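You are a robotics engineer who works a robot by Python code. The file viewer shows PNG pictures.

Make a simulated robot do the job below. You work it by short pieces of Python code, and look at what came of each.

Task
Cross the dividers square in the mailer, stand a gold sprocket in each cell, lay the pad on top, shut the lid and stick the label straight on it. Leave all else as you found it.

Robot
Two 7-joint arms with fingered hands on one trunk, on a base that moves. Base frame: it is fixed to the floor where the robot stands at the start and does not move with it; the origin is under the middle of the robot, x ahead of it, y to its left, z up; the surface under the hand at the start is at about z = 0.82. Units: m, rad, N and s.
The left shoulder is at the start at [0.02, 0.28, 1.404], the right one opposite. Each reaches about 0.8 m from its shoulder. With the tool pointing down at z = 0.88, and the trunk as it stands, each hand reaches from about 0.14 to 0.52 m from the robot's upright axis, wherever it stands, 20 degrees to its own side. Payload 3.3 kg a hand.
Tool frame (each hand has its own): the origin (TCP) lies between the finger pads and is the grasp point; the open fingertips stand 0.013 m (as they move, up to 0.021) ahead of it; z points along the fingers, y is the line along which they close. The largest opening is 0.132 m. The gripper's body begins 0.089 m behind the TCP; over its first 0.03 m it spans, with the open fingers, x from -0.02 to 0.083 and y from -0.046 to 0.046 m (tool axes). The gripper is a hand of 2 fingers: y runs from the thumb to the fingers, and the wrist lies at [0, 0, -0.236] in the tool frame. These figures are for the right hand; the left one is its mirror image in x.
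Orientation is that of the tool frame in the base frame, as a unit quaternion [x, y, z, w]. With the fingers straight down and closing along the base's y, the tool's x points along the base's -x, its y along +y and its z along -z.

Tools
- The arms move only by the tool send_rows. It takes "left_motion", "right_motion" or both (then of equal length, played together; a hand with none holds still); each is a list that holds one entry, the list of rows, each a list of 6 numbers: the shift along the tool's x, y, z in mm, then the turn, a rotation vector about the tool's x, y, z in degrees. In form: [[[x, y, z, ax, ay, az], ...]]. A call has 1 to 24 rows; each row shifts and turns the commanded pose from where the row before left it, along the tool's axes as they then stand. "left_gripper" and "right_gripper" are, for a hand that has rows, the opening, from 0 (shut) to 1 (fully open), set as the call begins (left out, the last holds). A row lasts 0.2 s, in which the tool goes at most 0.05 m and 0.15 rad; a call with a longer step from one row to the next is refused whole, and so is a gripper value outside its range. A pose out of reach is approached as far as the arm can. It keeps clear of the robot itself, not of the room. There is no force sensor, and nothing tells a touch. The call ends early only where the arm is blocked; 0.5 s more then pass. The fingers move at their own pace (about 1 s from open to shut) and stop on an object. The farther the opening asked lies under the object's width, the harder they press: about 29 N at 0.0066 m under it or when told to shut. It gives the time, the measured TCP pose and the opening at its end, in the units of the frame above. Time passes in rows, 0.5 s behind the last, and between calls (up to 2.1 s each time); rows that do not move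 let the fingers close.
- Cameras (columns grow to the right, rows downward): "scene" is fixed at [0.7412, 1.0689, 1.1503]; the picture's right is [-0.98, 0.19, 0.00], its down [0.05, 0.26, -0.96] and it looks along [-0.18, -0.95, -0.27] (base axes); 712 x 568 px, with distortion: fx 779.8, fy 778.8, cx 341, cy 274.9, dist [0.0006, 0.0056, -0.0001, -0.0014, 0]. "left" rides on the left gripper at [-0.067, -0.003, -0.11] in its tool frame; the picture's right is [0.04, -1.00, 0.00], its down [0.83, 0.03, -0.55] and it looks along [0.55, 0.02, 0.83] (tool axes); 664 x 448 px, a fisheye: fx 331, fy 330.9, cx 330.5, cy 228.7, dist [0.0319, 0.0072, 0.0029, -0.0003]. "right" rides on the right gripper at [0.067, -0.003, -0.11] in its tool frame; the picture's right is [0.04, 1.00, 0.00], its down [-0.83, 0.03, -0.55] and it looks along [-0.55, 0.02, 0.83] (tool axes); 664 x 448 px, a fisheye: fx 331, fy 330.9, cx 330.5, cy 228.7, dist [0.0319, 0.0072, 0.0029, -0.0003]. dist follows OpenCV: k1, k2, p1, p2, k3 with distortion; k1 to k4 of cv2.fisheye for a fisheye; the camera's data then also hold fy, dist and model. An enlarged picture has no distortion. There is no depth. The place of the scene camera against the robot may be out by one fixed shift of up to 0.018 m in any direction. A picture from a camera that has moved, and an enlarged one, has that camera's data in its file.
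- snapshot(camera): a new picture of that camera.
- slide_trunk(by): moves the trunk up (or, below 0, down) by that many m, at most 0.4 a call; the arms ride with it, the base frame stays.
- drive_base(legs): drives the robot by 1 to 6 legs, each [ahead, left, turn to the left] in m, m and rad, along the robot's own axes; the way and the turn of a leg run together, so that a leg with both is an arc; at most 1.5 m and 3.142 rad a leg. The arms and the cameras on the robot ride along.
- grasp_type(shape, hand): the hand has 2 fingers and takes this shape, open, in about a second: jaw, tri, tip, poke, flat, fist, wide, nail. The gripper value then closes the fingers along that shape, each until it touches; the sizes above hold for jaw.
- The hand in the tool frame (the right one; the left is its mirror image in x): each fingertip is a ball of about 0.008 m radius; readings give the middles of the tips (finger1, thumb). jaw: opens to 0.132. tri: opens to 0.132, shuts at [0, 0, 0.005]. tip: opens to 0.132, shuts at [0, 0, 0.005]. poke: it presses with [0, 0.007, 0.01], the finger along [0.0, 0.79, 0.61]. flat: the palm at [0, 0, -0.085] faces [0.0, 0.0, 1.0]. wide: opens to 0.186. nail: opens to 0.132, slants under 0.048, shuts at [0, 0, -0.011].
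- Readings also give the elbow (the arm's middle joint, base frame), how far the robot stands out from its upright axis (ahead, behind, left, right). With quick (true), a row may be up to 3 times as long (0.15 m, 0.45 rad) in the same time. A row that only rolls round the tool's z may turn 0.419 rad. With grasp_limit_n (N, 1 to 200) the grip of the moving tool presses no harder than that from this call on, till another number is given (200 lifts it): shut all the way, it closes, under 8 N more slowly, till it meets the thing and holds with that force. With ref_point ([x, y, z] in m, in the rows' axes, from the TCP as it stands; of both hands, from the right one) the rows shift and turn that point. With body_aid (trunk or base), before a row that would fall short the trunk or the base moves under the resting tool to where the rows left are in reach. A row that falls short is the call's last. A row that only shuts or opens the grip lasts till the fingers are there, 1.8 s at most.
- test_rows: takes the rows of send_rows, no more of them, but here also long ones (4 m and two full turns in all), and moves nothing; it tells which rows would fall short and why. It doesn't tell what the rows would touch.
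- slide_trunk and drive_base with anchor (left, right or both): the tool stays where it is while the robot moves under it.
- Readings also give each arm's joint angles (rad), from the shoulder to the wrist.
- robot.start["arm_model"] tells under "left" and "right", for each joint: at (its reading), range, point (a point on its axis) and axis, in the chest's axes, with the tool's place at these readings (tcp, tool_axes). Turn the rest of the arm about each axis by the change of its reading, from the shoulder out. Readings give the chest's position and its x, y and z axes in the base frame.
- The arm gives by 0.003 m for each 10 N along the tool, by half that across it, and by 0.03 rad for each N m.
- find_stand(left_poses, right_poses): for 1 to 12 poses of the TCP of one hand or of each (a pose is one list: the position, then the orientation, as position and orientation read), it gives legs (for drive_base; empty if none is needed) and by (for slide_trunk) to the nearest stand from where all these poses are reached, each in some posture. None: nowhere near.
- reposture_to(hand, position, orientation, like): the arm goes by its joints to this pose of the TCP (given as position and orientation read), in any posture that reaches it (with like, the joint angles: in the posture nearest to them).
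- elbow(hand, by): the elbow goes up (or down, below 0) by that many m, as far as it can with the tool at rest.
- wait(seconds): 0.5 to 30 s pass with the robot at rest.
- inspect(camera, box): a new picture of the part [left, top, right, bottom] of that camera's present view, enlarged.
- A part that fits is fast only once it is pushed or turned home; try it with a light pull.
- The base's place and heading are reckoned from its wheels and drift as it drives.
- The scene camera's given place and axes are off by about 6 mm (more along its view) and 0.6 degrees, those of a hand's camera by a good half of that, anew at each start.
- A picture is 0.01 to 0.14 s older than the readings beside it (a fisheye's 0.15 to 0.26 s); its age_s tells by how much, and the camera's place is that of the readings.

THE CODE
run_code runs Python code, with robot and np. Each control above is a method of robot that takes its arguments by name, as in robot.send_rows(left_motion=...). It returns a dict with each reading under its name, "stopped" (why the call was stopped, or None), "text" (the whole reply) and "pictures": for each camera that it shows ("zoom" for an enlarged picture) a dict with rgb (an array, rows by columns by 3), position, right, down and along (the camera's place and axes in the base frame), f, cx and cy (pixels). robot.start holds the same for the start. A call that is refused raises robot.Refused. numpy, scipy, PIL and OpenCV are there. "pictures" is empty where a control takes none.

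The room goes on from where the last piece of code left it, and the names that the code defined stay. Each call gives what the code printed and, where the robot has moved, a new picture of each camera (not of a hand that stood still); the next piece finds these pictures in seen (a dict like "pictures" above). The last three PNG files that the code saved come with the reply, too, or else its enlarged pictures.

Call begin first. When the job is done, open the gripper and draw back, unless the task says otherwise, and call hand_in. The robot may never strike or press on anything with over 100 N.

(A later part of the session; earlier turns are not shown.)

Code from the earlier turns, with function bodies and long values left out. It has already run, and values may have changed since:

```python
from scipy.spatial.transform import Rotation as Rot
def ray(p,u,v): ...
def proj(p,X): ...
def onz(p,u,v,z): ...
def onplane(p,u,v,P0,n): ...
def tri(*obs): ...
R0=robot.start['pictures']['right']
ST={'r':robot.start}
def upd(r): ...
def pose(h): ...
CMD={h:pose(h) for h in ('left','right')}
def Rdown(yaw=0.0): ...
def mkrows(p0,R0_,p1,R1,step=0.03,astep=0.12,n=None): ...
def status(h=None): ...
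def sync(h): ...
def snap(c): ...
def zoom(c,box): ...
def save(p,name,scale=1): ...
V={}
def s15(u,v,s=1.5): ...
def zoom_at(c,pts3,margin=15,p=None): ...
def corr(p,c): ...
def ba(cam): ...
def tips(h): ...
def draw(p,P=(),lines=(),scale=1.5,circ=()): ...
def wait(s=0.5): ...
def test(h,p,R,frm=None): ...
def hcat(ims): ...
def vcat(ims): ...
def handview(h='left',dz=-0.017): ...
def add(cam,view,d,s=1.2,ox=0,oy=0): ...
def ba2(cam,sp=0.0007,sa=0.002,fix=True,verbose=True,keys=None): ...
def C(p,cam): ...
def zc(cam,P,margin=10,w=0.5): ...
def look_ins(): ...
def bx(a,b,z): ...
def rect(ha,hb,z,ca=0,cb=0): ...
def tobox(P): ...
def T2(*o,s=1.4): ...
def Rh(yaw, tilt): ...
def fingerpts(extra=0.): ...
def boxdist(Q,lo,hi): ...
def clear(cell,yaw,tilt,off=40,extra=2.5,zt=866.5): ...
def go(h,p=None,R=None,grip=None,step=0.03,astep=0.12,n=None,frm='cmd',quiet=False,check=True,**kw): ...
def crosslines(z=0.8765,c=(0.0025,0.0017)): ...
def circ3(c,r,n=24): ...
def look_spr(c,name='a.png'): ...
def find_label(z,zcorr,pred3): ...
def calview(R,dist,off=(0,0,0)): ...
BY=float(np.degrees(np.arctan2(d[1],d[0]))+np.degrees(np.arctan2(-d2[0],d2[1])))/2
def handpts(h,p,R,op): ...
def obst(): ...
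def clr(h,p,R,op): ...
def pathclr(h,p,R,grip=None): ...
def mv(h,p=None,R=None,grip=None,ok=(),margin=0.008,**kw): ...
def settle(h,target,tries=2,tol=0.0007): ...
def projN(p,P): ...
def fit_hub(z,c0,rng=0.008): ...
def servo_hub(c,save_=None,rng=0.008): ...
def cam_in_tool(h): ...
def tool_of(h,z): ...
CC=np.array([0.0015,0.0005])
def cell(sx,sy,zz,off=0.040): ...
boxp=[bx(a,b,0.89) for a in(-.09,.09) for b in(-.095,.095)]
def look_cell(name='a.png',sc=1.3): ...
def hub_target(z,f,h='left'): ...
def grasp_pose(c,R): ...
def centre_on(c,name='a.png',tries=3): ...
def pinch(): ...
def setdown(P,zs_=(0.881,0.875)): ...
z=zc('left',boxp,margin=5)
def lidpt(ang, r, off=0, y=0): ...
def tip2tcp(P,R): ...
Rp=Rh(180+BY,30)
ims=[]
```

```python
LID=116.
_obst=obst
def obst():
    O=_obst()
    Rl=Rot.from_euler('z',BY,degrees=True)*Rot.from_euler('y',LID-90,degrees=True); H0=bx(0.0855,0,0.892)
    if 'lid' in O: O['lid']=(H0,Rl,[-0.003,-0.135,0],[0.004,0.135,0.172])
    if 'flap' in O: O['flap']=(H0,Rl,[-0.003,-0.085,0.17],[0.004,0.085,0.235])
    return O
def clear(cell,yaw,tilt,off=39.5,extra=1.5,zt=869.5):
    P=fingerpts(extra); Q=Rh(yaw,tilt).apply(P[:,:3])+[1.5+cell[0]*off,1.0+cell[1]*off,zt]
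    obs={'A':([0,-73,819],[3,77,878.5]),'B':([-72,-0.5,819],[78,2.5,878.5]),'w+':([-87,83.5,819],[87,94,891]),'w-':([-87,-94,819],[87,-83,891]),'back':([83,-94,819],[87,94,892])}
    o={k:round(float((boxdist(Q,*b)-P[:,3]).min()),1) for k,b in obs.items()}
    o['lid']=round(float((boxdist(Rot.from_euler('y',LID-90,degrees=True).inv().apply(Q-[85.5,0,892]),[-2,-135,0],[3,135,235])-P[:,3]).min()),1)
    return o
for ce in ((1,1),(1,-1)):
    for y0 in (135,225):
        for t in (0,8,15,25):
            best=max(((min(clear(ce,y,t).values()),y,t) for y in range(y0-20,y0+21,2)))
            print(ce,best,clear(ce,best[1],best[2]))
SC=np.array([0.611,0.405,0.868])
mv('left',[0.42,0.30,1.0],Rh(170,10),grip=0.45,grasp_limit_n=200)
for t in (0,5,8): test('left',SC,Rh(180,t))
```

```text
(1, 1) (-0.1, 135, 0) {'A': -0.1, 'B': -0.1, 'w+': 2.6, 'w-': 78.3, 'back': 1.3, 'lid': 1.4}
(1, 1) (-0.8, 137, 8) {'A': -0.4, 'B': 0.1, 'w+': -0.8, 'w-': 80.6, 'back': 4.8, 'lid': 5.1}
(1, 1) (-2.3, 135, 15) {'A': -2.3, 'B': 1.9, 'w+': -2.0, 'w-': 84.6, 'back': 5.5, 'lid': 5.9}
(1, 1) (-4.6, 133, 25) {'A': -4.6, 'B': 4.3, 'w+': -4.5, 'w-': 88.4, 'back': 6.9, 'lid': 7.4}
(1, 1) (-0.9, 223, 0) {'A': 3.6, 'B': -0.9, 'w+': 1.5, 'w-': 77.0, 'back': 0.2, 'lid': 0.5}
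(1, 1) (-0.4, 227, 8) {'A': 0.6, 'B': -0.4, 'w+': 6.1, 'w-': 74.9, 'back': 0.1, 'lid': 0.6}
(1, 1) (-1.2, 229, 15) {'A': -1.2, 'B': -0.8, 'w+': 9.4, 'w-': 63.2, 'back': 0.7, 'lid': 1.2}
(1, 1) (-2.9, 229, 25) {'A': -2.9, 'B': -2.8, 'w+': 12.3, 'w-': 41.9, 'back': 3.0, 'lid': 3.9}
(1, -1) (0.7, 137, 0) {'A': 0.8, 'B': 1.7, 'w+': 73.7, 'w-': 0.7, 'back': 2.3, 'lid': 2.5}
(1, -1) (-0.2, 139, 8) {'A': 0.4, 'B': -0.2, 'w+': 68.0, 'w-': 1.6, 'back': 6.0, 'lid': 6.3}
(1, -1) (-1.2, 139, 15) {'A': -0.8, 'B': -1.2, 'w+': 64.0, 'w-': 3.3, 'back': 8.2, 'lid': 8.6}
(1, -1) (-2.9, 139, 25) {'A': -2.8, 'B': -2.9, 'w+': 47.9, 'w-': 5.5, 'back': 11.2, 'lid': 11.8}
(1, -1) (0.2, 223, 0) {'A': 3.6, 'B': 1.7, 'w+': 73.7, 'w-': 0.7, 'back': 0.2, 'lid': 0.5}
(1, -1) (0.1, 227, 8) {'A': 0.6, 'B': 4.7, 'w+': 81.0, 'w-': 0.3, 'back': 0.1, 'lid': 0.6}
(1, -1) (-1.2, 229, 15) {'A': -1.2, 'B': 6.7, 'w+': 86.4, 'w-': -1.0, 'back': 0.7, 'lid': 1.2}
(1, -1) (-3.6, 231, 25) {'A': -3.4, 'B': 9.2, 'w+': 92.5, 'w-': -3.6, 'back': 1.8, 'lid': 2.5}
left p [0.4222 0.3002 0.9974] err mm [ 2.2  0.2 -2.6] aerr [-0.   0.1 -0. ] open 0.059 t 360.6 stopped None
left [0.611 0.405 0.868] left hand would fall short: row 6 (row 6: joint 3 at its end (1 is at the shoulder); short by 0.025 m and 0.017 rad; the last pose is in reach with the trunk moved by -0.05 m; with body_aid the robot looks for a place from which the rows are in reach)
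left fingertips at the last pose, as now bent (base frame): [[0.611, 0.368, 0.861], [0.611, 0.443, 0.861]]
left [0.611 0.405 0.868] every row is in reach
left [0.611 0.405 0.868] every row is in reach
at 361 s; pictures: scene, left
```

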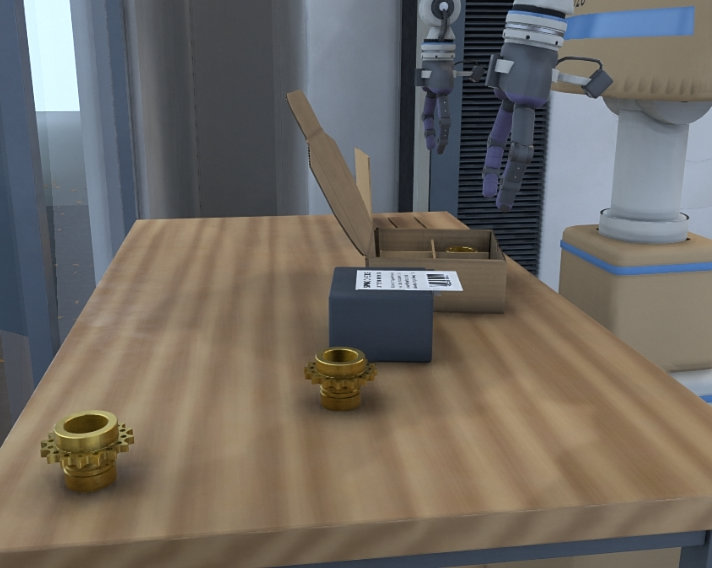

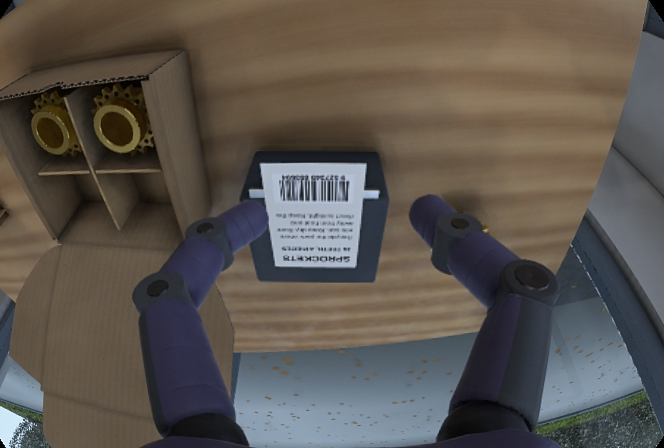

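```python
Rc=Rh(172,7)
mv('left',[0.52,0.40,0.97],Rc)
mv('left',grasp_pose(SC,Rc)+[0,0,0.04])
SC,d,z=servo_hub(SC,'b.png'); print(SC)
go('left',grasp_pose(SC,Rc),step=0.008)
SC=centre_on(SC)
zs=zoom('scene',[280,320,398,415]); draw(zs,scale=1.2).save('c.png')
```

```text
left p [0.5195 0.4024 0.9661] err mm [-0.5  2.4 -3.9] aerr [-0.2  0.3 -0.1] open 0.059 t 362.2 stopped None
left p [0.6117 0.4055 0.908 ] err mm [ 0.6  1.  -2.3] aerr [-0.   0.6  0.1] open 0.059 t 363.5 stopped None
[0.6116 0.4046 0.868 ]
left p [0.6119 0.4043 0.8694] err mm [ 0.2  0.2 -0.9] aerr [ 0.   0.1 -0. ] open 0.059 t 366.2 stopped None
hub [0.6108 0.406  0.868 ] corr mm [-1.4  1.7  2. ]
hub [0.6094 0.406  0.868 ] corr mm [0.2 0.6 1.2]
at 368 s; pictures: scene, left, b.png, a.png, c.png
```

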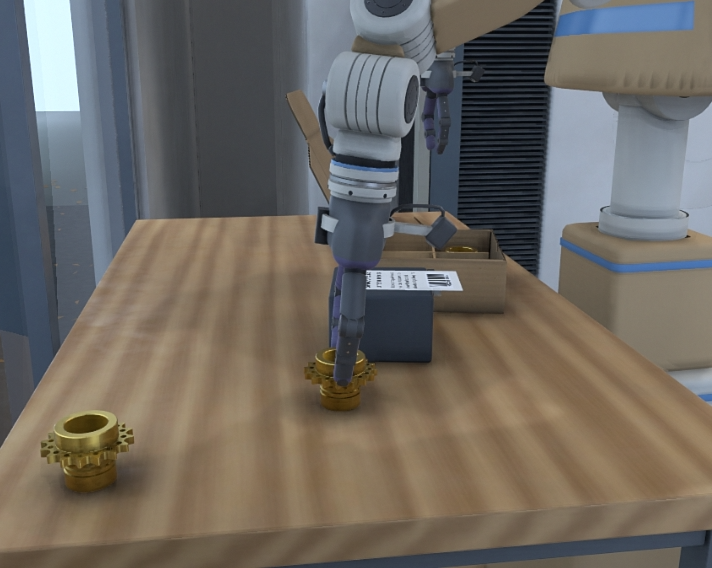

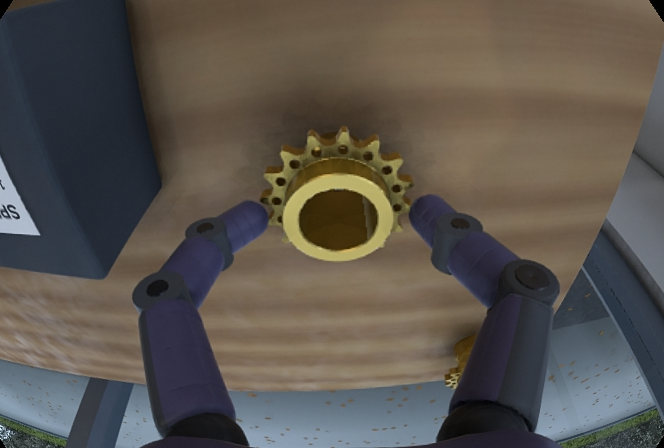

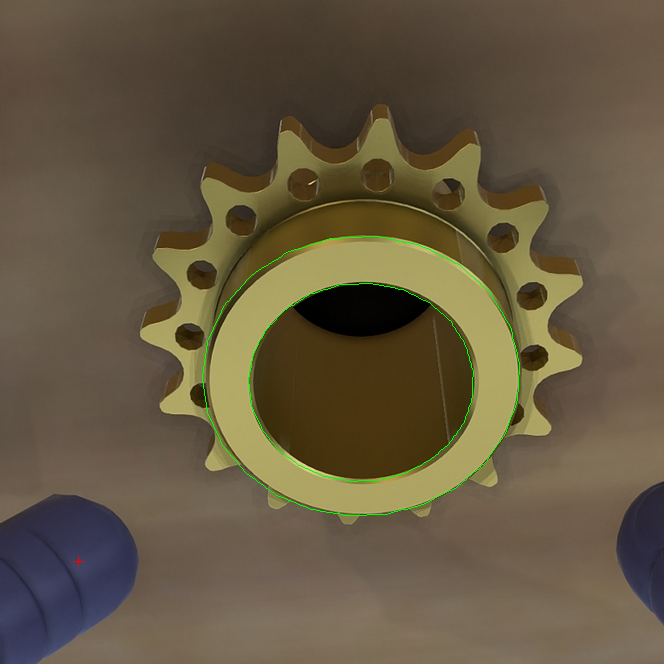

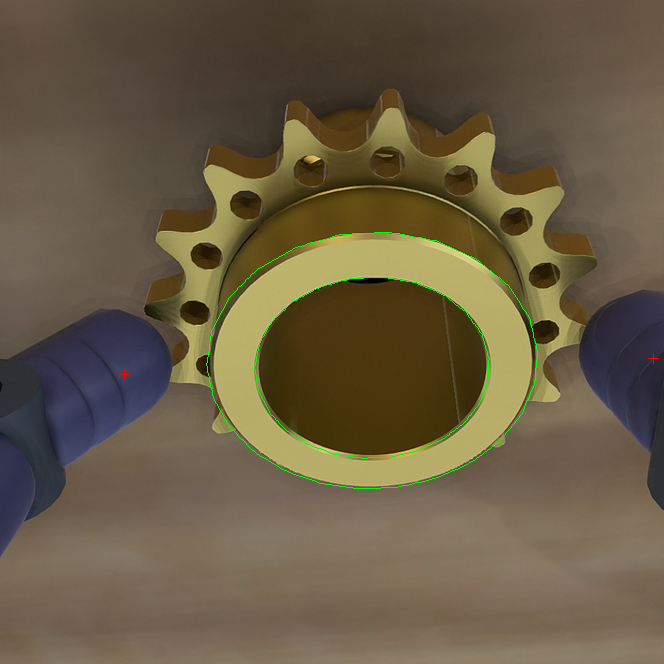

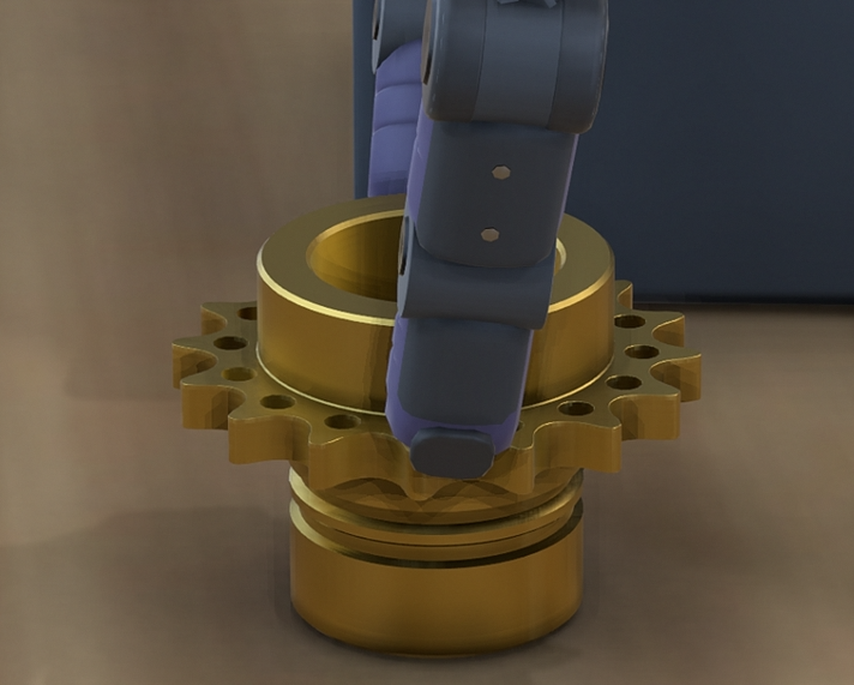

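```python
pinch()
assert ST['r']['left_opening']>0.037
G0=CMD['left'][0].copy(); print(pose('left')[0])
go('left',G0+[0,0,0.02],step=0.005)
go('left',G0+[-0.03,0.01,0.10],step=0.015)
mv('left',[0.42,0.32,0.975],Rh(150,7),step=0.02)
R3=Rh(138+BY,7)
mv('left',cell(-0.5,0,0.975),R3,step=0.02)
CC=np.array([0.0012,0.0015])
T3=cell(1,-1,0,0.039)-R3.apply([0,0,0.005])*[1,1,0]
mv('left',T3+[0,0,0.955],step=0.015)
go('left',T3+[0,0,0.925],step=0.012)
go('left',T3+[0,0,0.899],step=0.007)
z=look_cell()
zs=zoom('scene',[350,190,480,294]); draw(zs,scale=1.2).save('b.png')
```

```text
0.0431
0.0414 [[0.0004, 0.0302, 0.0044], [0.0, -0.0275, 0.0039]]
[0.6107 0.407  0.8694]
left p [0.6101 0.4064 0.8897] err mm [-0.4  0.8 -1.7] aerr [ 0.   0.1 -0. ] open 0.0409 t 372.4 stopped None
left p [0.5797 0.417  0.9703] err mm [-0.8  1.4 -1.1] aerr [ 0.   0.2 -0. ] open 0.0412 t 374.7 stopped None
left p [0.4185 0.3215 0.9738] err mm [-1.5  1.5 -1.2] aerr [-0.1  0.5  0.2] open 0.0412 t 377.3 stopped None
left p [0.3998 0.081  0.9723] err mm [ 0.6 -0.5 -2.7] aerr [-0.2 -0.1  0.2] open 0.0412 t 381.0 stopped None
left p [0.4432 0.027  0.9518] err mm [-1.7 -2.4 -3.2] aerr [0.  0.2 0.1] open 0.0408 t 382.3 stopped None
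left p [0.4439 0.0274 0.9227] err mm [-1.  -2.  -2.3] aerr [-0.3  0.1  0.1] open 0.0408 t 383.3 stopped None
left p [0.4438 0.0304 0.896 ] err mm [-1.1  1.  -3. ] aerr [-0.2 -0.1  0.1] open 0.0408 t 384.5 stopped None
at 385 s; pictures: scene, left, a.png, b.png
```

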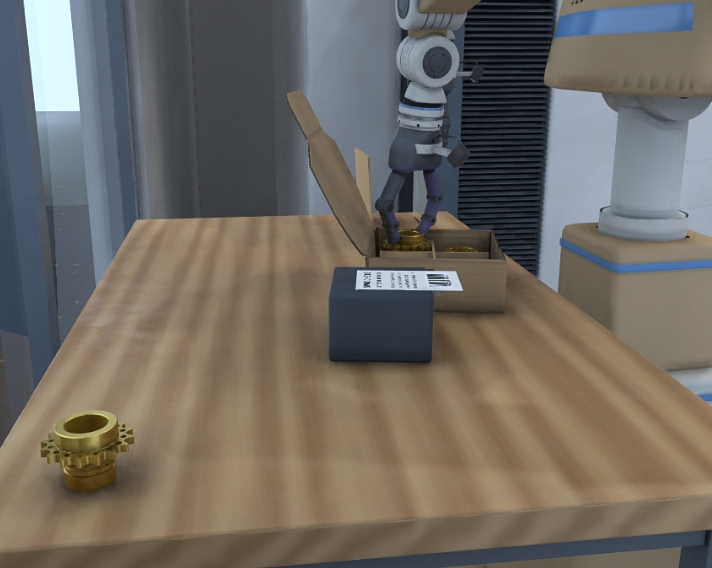

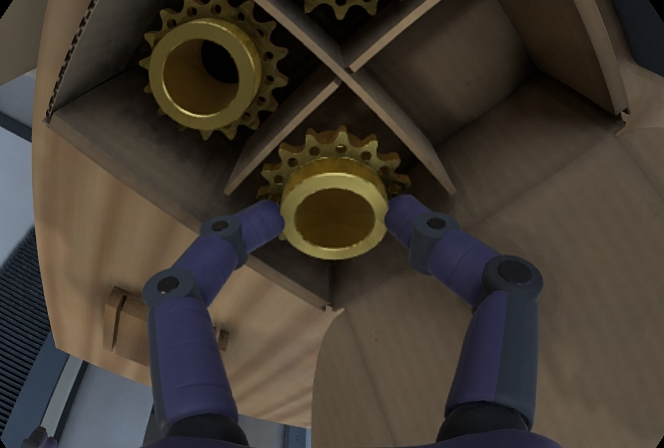

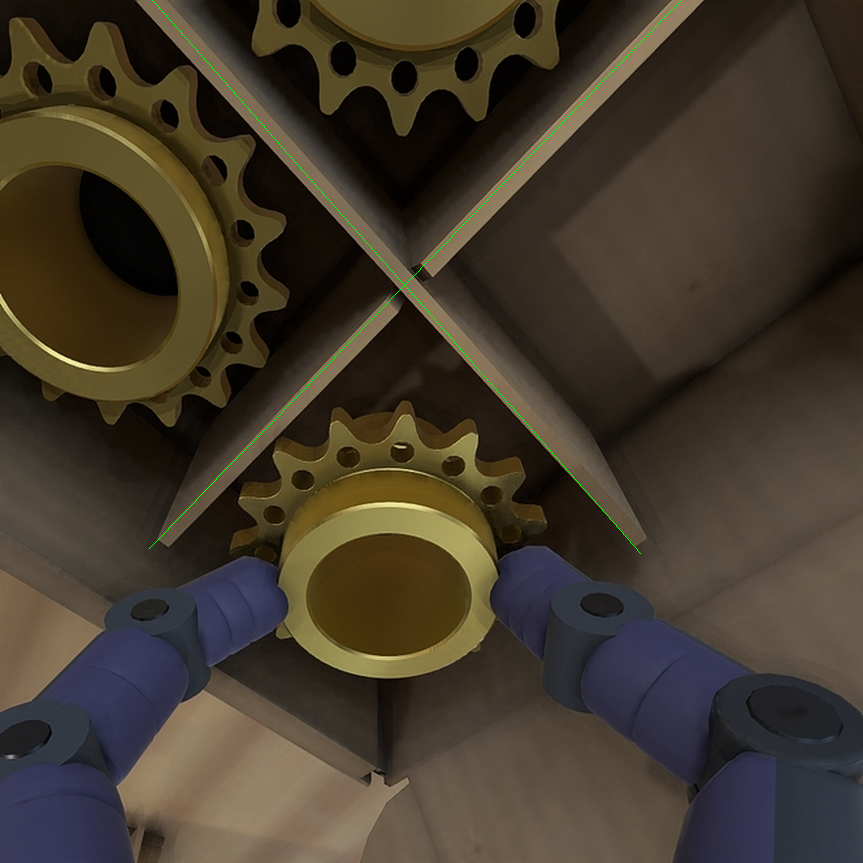

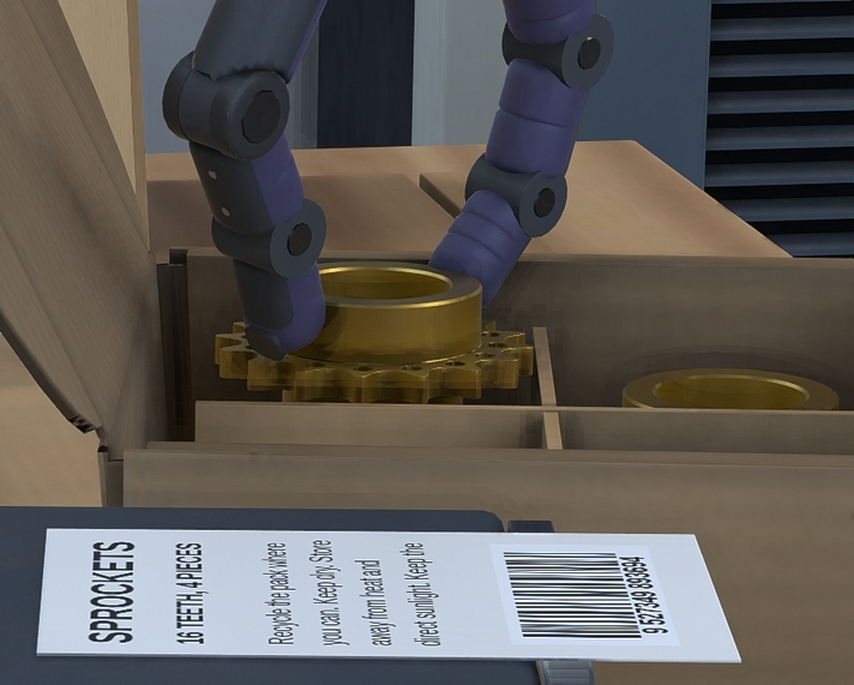

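```python
T3=T3+(bx(0.0025,0,0)-bx(0,0,0))
go('left',T3+[0,0,0.898],n=1)
setdown(T3,zs_=(0.882,0.876))
mv('left',bx(-0.06,0.0,1.0),Rdown(180+BY),astep=0.14,grip=1.0,grasp_limit_n=200)
z=zc('left',boxp,margin=5); V['y5']=z
draw(z,lines=rect(0.083,0.083,0.891)+crosslines(0.879,CC),scale=1.4).save('b.png')
SD=np.array([0.825,0.505,0.868])
for t in (30,40,50):
    for yaw in (180,195):
        print(t,yaw,robot.find_stand(left_poses=[list(SD)+list(Rh(yaw,t).as_quat()),list(SD+[-0.02,0,0.05])+list(Rh(yaw,t).as_quat())])['text'].replace('\n',' '))
```

```text
left p [0.4461 0.0276 0.8946] err mm [-1.2 -1.1 -3.4] aerr [-0.1 -0.   0.1] open 0.0408 t 385.4 stopped None
left p [0.4481 0.028  0.8797] err mm [ 0.8 -0.7 -2.3] aerr [-0.2 -0.1  0.2] open 0.0408 t 386.6 stopped None
left p [0.4477 0.0293 0.8739] err mm [ 0.4  0.6 -2.1] aerr [-0.2 -0.1  0.2] open 0.0408 t 387.7 stopped None
left p [0.4475 0.0291 0.8739] err mm [ 0.2  0.4 -2.1] aerr [-0.2 -0.1  0.2] open 0.0408 t 388.2 stopped None
0.0487
left p [0.4466 0.0273 0.9576] err mm [-0.7 -1.4 -2.4] aerr [-0.3 -0.2  0.2] open 0.0487 t 392.9 stopped None
left p [0.3587 0.0932 0.9983] err mm [-0.4  0.8 -1.7] aerr [ 0.1 -0.2 -0.1] open 0.1315 t 394.5 stopped None
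30 180 legs: [[0.075, 0.075, 0.0], [0.0, 0.0, -0.524]] by: -0.2
30 195 legs: [[0.075, 0.075, 0.0], [0.0, 0.0, -0.524]] by: -0.2
40 180 legs: [[0.075, 0.075, 0.0], [0.0, 0.0, -0.262]] by: -0.2
40 195 legs: [[0.075, 0.075, 0.0], [0.0, 0.0, -0.262]] by: -0.2
50 180 legs: [[0.075, 0.075, 0.0], [0.0, 0.0, -0.262]] by: -0.2
50 195 legs: [[0.075, 0.0, 0.0], [0.0, 0.0, -0.262]] by: -0.2
at 395 s; pictures: scene, left, a.png, b.png
```

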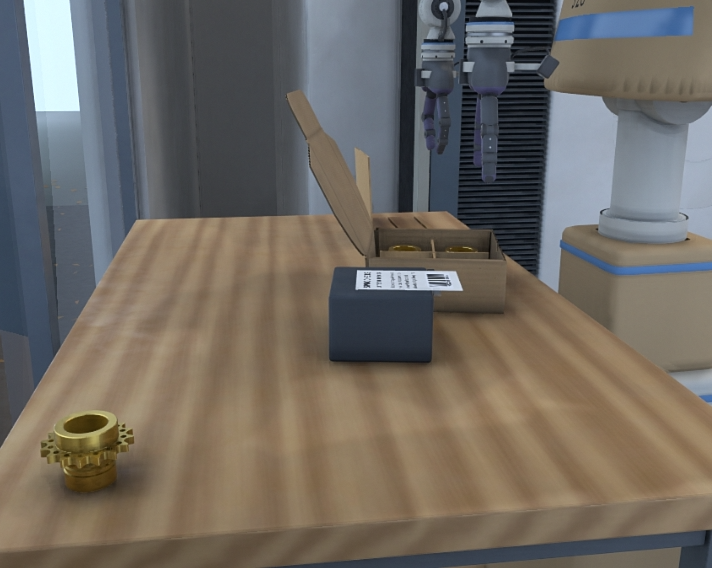

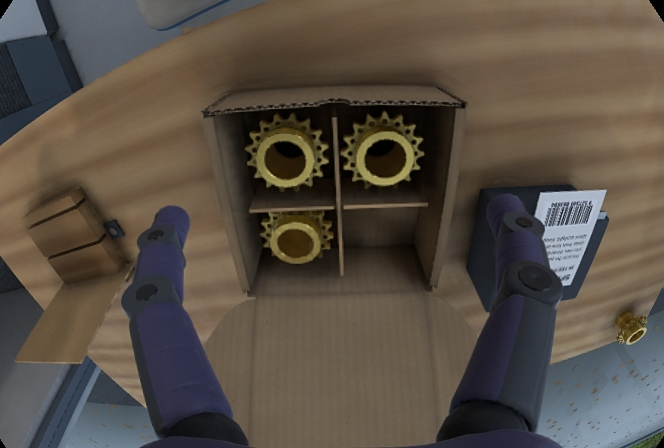

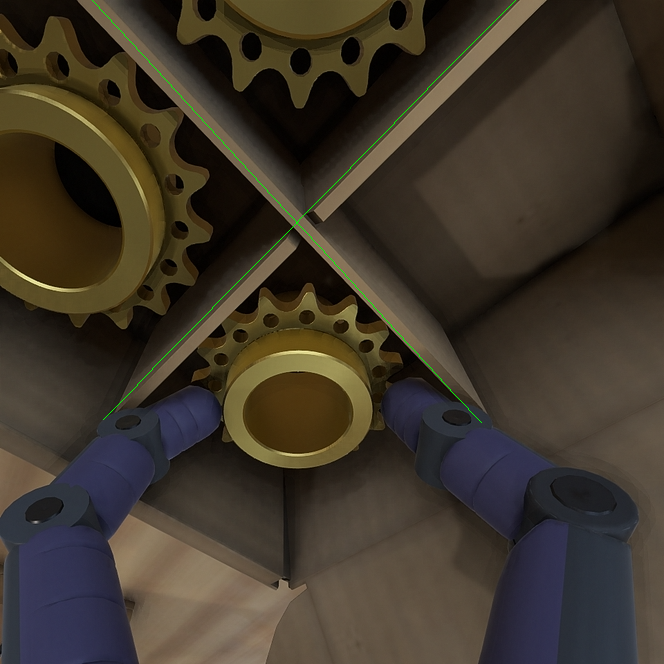

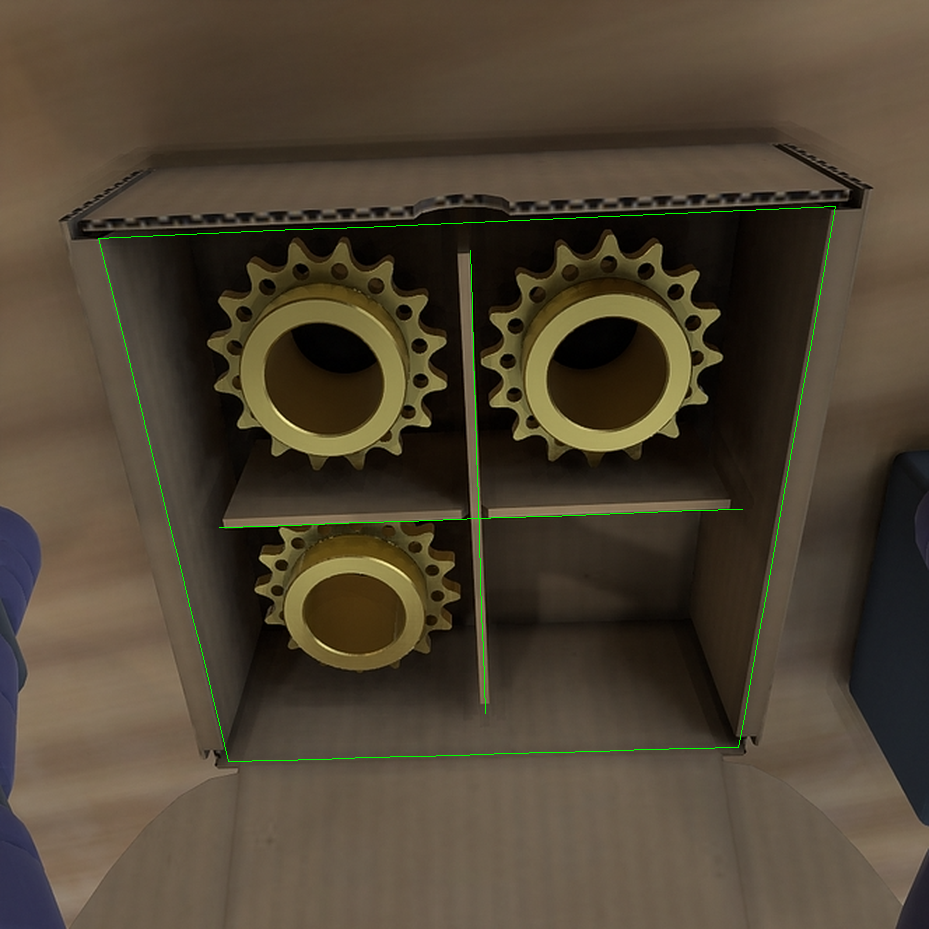

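```python
print(tri((C(R0,'right'),534,49),(C(V['r1'],'right'),*s15(826,78)),(C(V['r2'],'right'),583,64)))
print(onz(C(R0,'right'),534,49,0.03), onz(C(V['r2'],'right'),583,64,0.03), onz(C(V['r2'],'right'),664,92,0.03))
print('base front',[onz(C(R0,'right'),u,v,0.2) for u,v in ((245,38),(330,46),(415,40))])
print('base',[onz(V['t1'],*s15(u,v,1.6),0.2) for u,v in ((235,172),(360,128))])
print('neighbour',[onz(V['t3'],*s15(u,v,1.6),0.03) for u,v in ((172,330),(103,476),(236,62))])
mv('left',[0.40,0.25,1.02],Rh(180,20))
mv('left',[0.55,0.45,1.0],Rh(185,35),grip=0.5)
wait(0.5); pl=C(snap('left'),'left')
SD,d,z=servo_hub(np.array([0.825,0.503,0.868]),'a.png',rng=0.02); print(SD)
```

```text
(array([ 0.1745,  0.742 , -0.0072]), [0.0015, 0.0063, 0.0048])
[0.1773 0.7181 0.03  ] [0.1806 0.7095 0.03  ] [0.1749 1.2554 0.03  ]
base front [array([ 0.2306, -0.2253,  0.2   ]), array([0.2545, 0.0068, 0.2   ]), array([0.2203, 0.2371, 0.2   ])]
base [array([-0.2189,  0.342 ,  0.2   ]), array([0.0529, 0.3864, 0.2   ])]
neighbour [array([-0.7283,  0.7884,  0.03  ]), array([-1.6464,  0.8444,  0.03  ]), array([0.012 , 0.9581, 0.03  ])]
left p [0.4005 0.2509 1.0194] err mm [ 0.5  0.9 -0.6] aerr [0.1 0.1 0. ] open 0.1315 t 396.7 stopped None
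left p [0.5502 0.4504 0.9981] err mm [ 0.2  0.4 -1.9] aerr [0.1 0.4 0.1] open 0.0659 t 399.7 stopped None
[0.8252 0.5042 0.868 ]
at 401 s; pictures: scene, left, a.png
```

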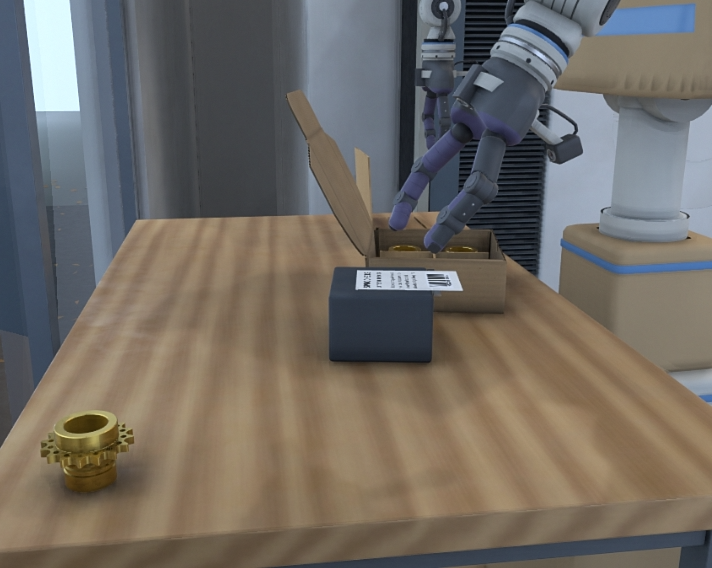

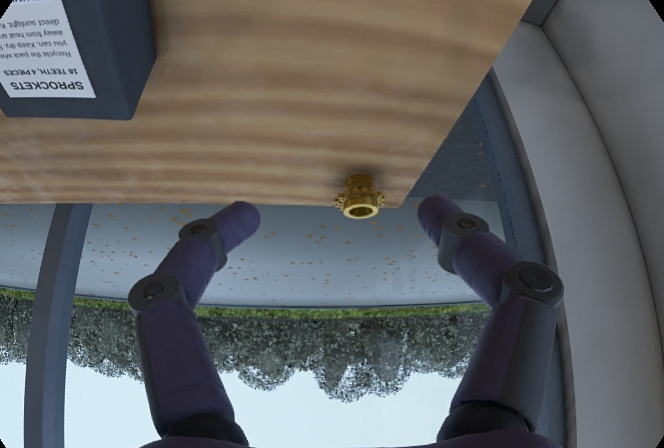

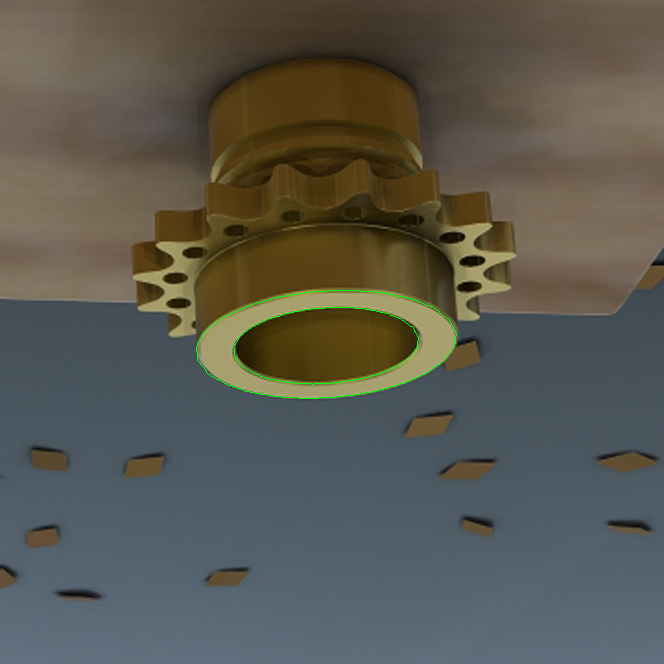

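```python
mv('left',[0.62,0.46,0.98],Rh(187,38))
r=upd(robot.drive_base(legs=[[0.02,0.11,0],[0,0,-0.26]],anchor='both')); print(r['stopped'],r['robot x, y, heading'])
r=upd(robot.slide_trunk(by=-0.11,anchor='both')); print(r['text'])
sync('left'); sync('right')
for t in (30,35,40,45): test('left',grasp_pose(SD,Rh(187,t)),Rh(187,t))
```

```text
left p [0.6198 0.4578 0.9778] err mm [-0.2 -2.2 -2.2] aerr [-0.   0.1 -0.2] open 0.0659 t 401.8 stopped None
None [0.0882, 0.1298, -0.259]
time_s: 409.4
left_position: [0.6194, 0.4614, 0.9788]
left_orientation: [0.944, 0.061, 0.324, -0.02]
left_opening: 0.0659
left_shape: jaw
left_fingertips: [[0.0001, 0.0409, 0.0052], [0.0002, -0.0422, 0.0052]]
left_joint angles: [2.082, 1.25, -1.984, 2.217, -1.344, -0.492, 1.288]
left_elbow: [0.3568, 0.628, 1.2393]
right_position: [0.303, -0.3101, 0.9811]
right_orientation: [-0.003, 1.0, -0.003, -0.002]
right_opening: 0.0399
right_shape: jaw
right_fingertips: [[-0.0002, 0.0267, 0.0045], [0.0002, -0.0291, 0.0051]]
right_joint angles: [2.45, 0.949, -2.33, 2.173, -1.3, 0.361, 0.829]
right_elbow: [0.1198, -0.4032, 1.3265]
trunk travel left (down, up): [-0.478, 0.283]
robot x, y, heading: [0.0882, 0.1298, -0.259]
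stands out: [0.46, 0.304, 0.617, 0.578]
chest position: [0.099, 0.1269, 1.196]
chest axes: [[0.9674, -0.2518, -0.0279], [0.2519, 0.9678, -0.0003], [0.027, -0.0067, 0.9996]]
left [0.8235 0.5035 0.8699] every row is in reach
left [0.8231 0.5035 0.8698] every row is in reach
left [0.8227 0.5034 0.8695] every row is in reach
left [0.8223 0.5034 0.8693] every row is in reach
at 409 s; pictures: scene, right, left
```

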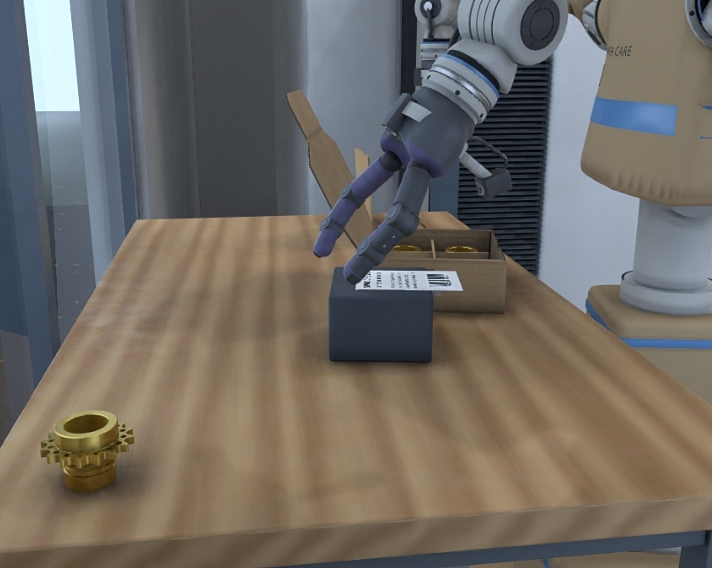

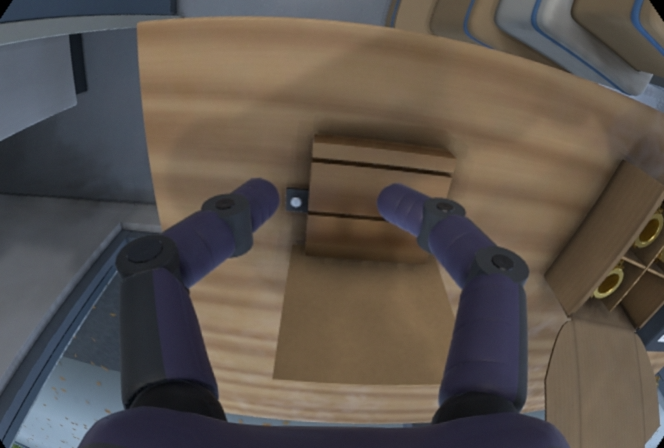

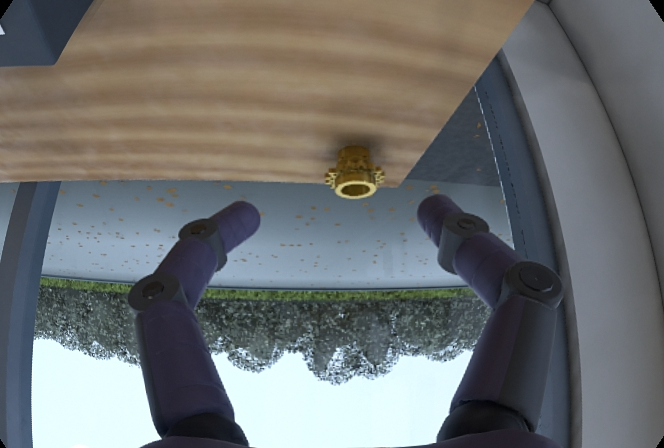

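```python
Rd=Rh(188.5,30)
mv('left',grasp_pose(SD,Rd)+[-0.015,0,0.045],Rd,step=0.025,grip=0.46)
SD,d,z=servo_hub(SD,'b.png',rng=0.012); print(SD)
go('left',grasp_pose(SD,Rd)+[0,0,0.018],step=0.008)
SD,d,z=servo_hub(SD,'b.png',rng=0.008); print(SD)
go('left',grasp_pose(SD,Rd)+[0,0,0.003],step=0.005)
f,d,z=servo_hub(SD,'a.png',rng=0.005); pt,Rt=tool_of('left',z); print(f,(grasp_pose(f,Rd)-pt)*1000)
zs=zoom('scene',[20,380,170,500]); draw(zs,scale=1.2).save('c.png')
```

```text
left p [0.8076 0.5034 0.9142] err mm [-0.9 -0.1 -0.7] aerr [-0.1  0.3 -0.3] open 0.06 t 411.8 stopped None
[0.825  0.5082 0.868 ]
left p [0.8228 0.5076 0.8873] err mm [-0.5  0.1 -0.6] aerr [-0.1  0.3 -0.3] open 0.06 t 414.1 stopped None
[0.8228 0.5078 0.868 ]
left p [0.8213 0.5069 0.8729] err mm [ 0.2 -0.2 -0. ] aerr [-0.1  0.3 -0.3] open 0.06 t 415.9 stopped None
[0.8224 0.5082 0.868 ] [ 0.6457  0.2303 -2.7122]
at 416 s; pictures: scene, left, b.png, a.png, c.png
```

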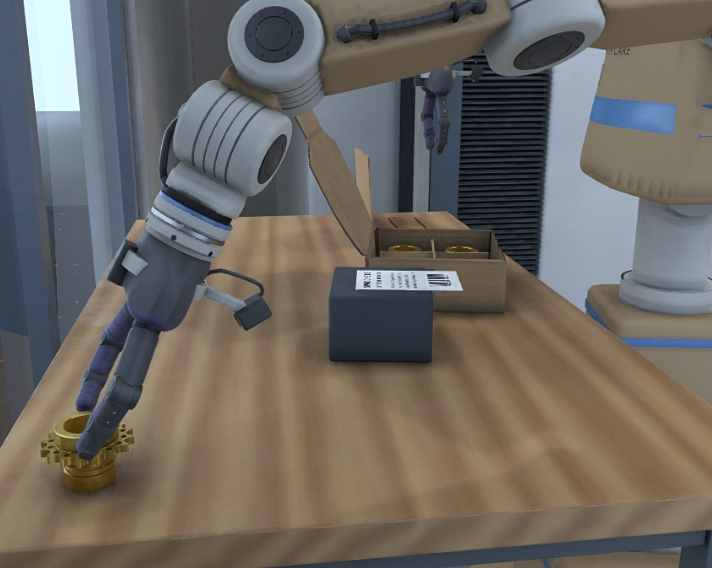

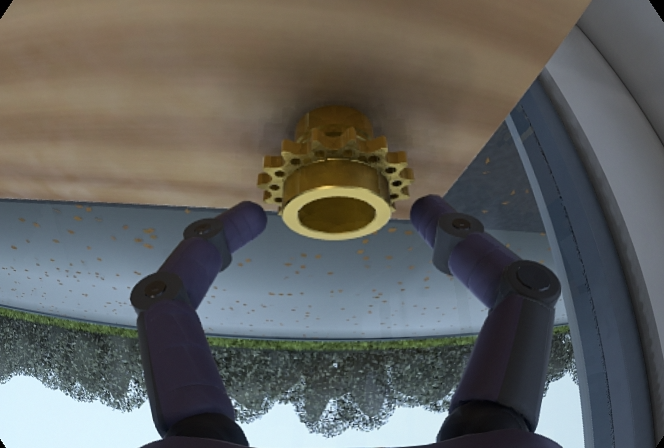

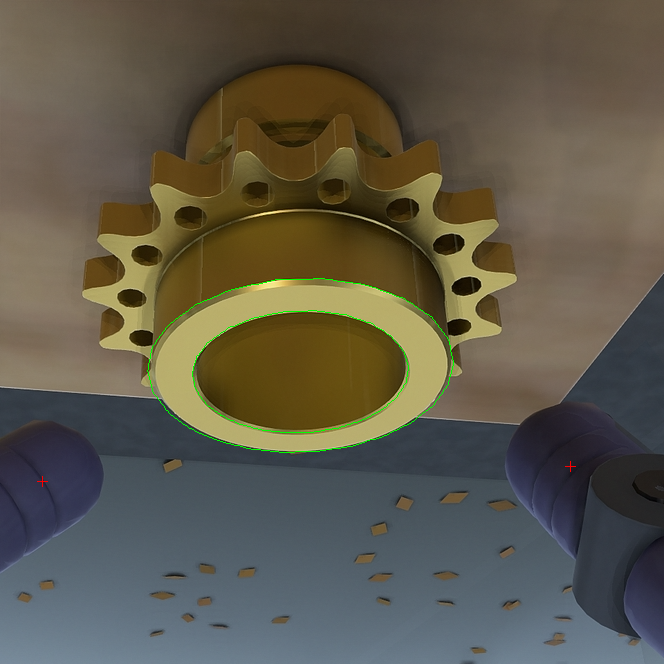

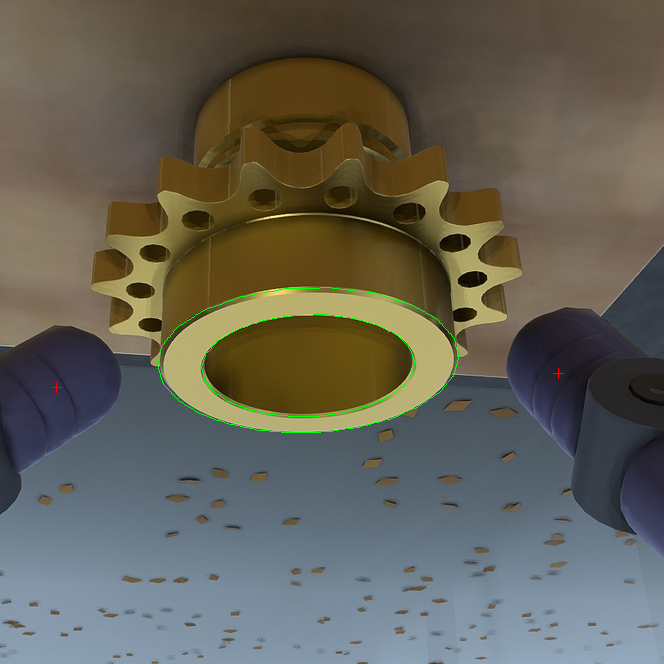

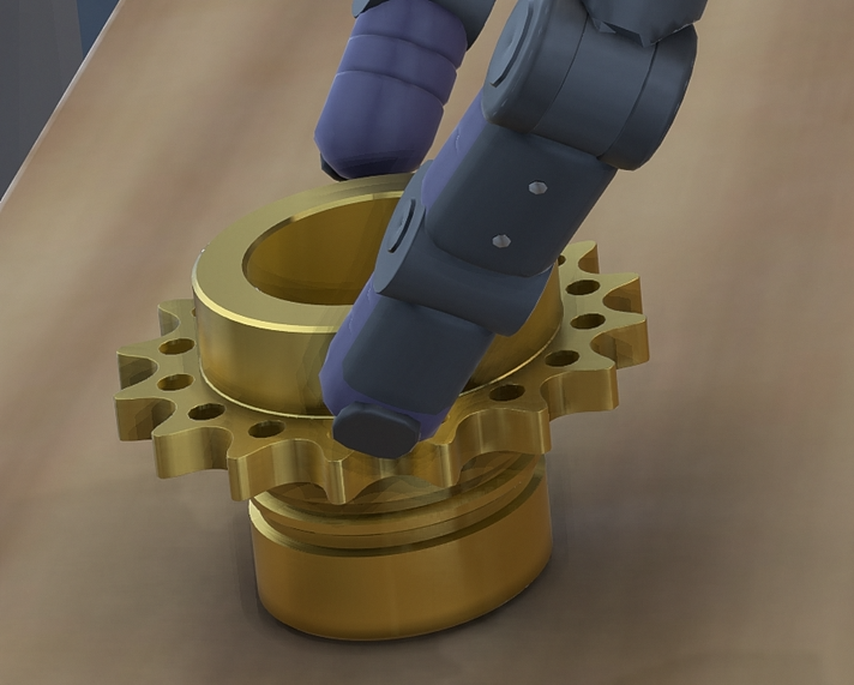

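```python
go('left',CMD['left'][0]+[0.0006,0.0002,-0.0036],n=2); wait(0.5)
pinch()
assert ST['r']['left_opening']>0.037
G0=CMD['left'][0].copy(); print(pose('left')[0])
go('left',G0+[0,0,0.015],step=0.004)
zs=zoom('scene',[20,360,170,480]); draw(zs,scale=1.0).save('c.png')
print(ST['r']['left_opening'])
go('left',G0+[-0.02,0,0.035],step=0.01)
test('left',[0.60,0.46,G0[2]+0.002],Rd)
```

```text
left p [0.8235 0.5085 0.8698] err mm [1.8 1.2 0.5] aerr [-0.1  0.3 -0.3] open 0.06 t 417.2 stopped None
0.0416
0.0403 [[-0.0007, 0.0286, 0.0051], [-0.0001, -0.0284, 0.0052]]
[0.8233 0.5086 0.8699]
left p [0.8217 0.5069 0.8851] err mm [ 0.  -0.4  0.8] aerr [-0.1  0.3 -0.3] open 0.0402 t 422.0 stopped None
0.0402
left p [0.8014 0.5092 0.9043] err mm [-0.3  1.9 -0. ] aerr [-0.1  0.3 -0.3] open 0.04 t 423.4 stopped None
left [0.6    0.46   0.8713] every row is in reach
at 423 s; pictures: scene, left, c.png
```

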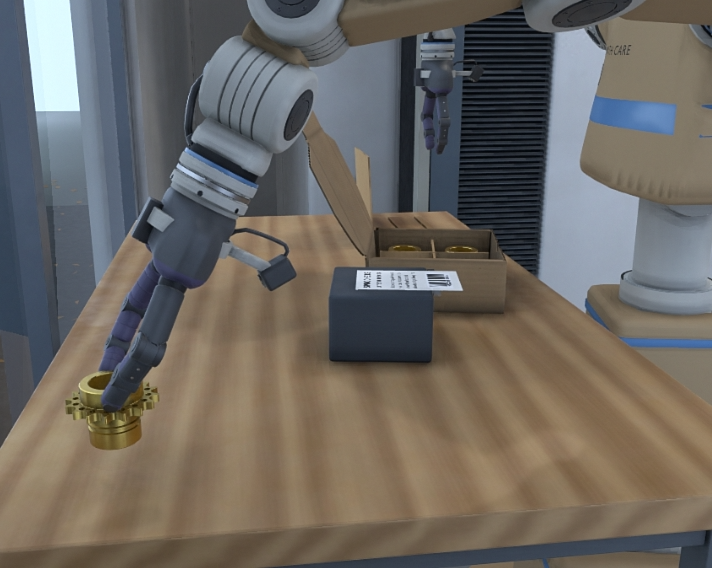

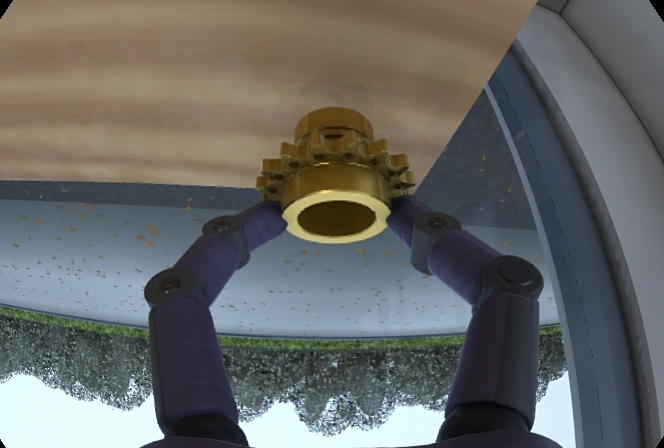

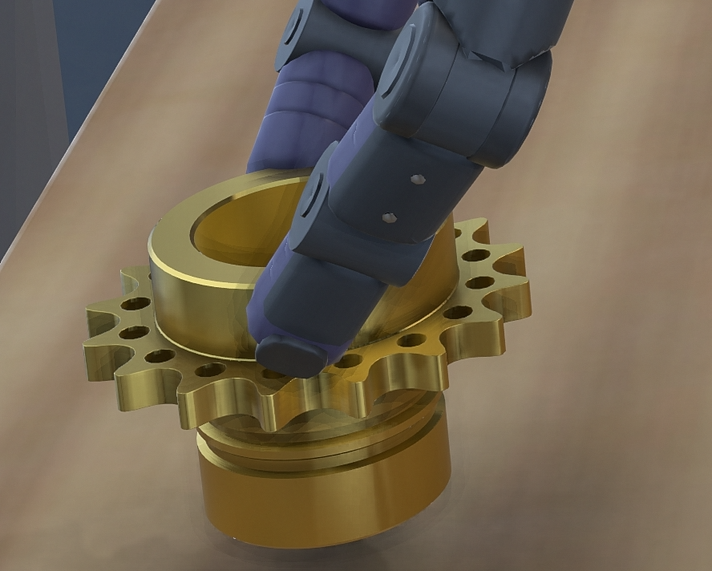

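```python
P=np.array([0.555,0.455,G0[2]])
mv('left',P+[0,0,0.03],step=0.02)
go('left',P+[0,0,0.006],step=0.008)
go('left',P+[0,0,0.0],step=0.002); wait(0.5); status('left')
go('left',grip=0.46,n=3)
go('left',P+[0,0,0.06],step=0.012)
mv('left',P+[0,0,0.09],Rh(175,10))
r=upd(robot.slide_trunk(by=0.11,anchor='both')); print(r['stopped'])
r=upd(robot.drive_base(legs=[[0,0,0.26],[-0.02,-0.09,0]],anchor='both')); print(r['text'])
sync('left'); sync('right')
Rd=Rh(164,3)
SD=np.array([0.557,0.455,0.868])
test('left',grasp_pose(SD,Rd),Rd); test('left',cell(1,1,0.874),Rh(135+BY,3)); test('left',cell(1,1,0.96),Rh(135+BY,3))
```

```text
left p [0.5563 0.4572 0.898 ] err mm [ 1.3  2.2 -1.3] aerr [-0.1  0.3 -0.3] open 0.0398 t 427.2 stopped None
left p [0.555  0.4572 0.8729] err mm [ 0.   2.2 -2.4] aerr [-0.1  0.3 -0.3] open 0.0398 t 428.5 stopped None
left p [0.555  0.4556 0.8711] err mm [0.  0.6 1.8] aerr [-0.1 -0.  -0.1] open 0.0398 t 429.4 stopped None
left p [0.555  0.4555 0.8711] err mm [0.  0.5 1.8] aerr [-0.   0.  -0.1] open 0.0398 t 429.9 stopped None
left p [0.5539 0.456  0.867 ] err mm [-1.1  1.  -2.3] aerr [-0.   0.1 -0.1] open 0.0621 t 431.3 stopped None
left p [0.5548 0.4553 0.9296] err mm [-0.2  0.3  0.3] aerr [-0.1 -0.  -0.1] open 0.0615 t 432.9 stopped None
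left p [0.5569 0.4567 0.9574] err mm [ 1.9  1.7 -1.9] aerr [-0.1 -0.1 -0.4] open 0.0615 t 434.2 stopped None
None
time_s: 441.4
left_position: [0.5569, 0.4535, 0.9582]
left_orientation: [0.995, -0.047, 0.087, 0.006]
left_opening: 0.0615
left_shape: jaw
left_fingertips: [[0.0007, 0.0395, 0.0047], [0.0009, -0.039, 0.0058]]
left_joint angles: [1.813, 0.761, -2.253, 1.342, -0.937, 0.194, 0.534]
left_elbow: [0.3125, 0.5018, 1.3367]
right_position: [0.3019, -0.3109, 0.9793]
right_orientation: [-0.001, 1.0, -0.004, -0.002]
right_opening: 0.0399
right_shape: jaw
right_fingertips: [[-0.0002, 0.0267, 0.0045], [0.0002, -0.0291, 0.0051]]
right_joint angles: [2.143, 1.012, -2.431, 2.499, -1.127, -0.105, 1.332]
right_elbow: [0.2456, -0.4797, 1.3767]
trunk travel left (down, up): [-0.584, 0.177]
robot x, y, heading: [0.0707, 0.0365, -0.001]
stands out: [0.504, 0.307, 0.539, 0.587]
chest position: [0.0752, 0.0383, 1.3026]
chest axes: [[0.9999, -0.0025, -0.0098], [0.0025, 1.0, 0.0], [0.0098, 0.0, 1.0]]
left [0.5574 0.4544 0.8702] every row is in reach
left [0.4678 0.1046 0.874 ] every row is in reach
left [0.4678 0.1046 0.96  ] every row is in reach
at 441 s; pictures: scene, left
```

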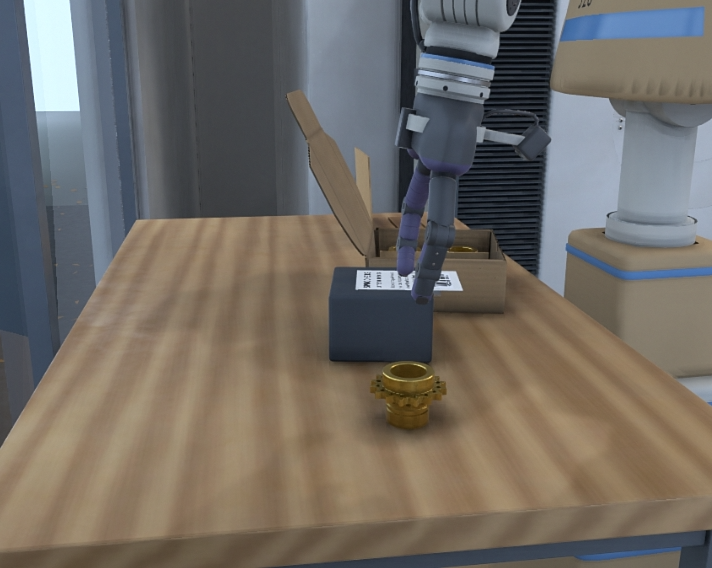

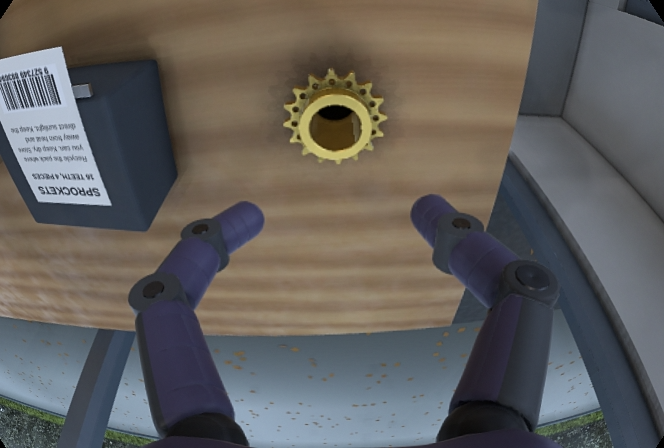

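```python
mv('left',grasp_pose(SD,Rd)+[0,0,0.04],Rd)
SD,d,z=servo_hub(SD,'b.png'); print(SD)
go('left',grasp_pose(SD,Rd)+[0,0,0.001],step=0.008)
SD=centre_on(SD)
zs=zoom('scene',[350,335,468,430]); draw(zs,scale=1.2).save('c.png')
```

```text
left p [0.5582 0.4549 0.9103] err mm [0.8 0.5 0.1] aerr [ 0.  -0.2  0. ] open 0.0615 t 442.9 stopped None
[0.5602 0.4532 0.868 ]
left p [0.5618 0.4521 0.8713] err mm [ 1.2 -0.5  0.1] aerr [ 0.2 -0.   0. ] open 0.0615 t 445.0 stopped None
hub [0.5602 0.4524 0.868 ] corr mm [-1.5  0.7 -1.1]
hub [0.5592 0.4532 0.868 ] corr mm [ 0.4 -0.8 -0.7]
at 446 s; pictures: scene, left, b.png, a.png, c.png
```

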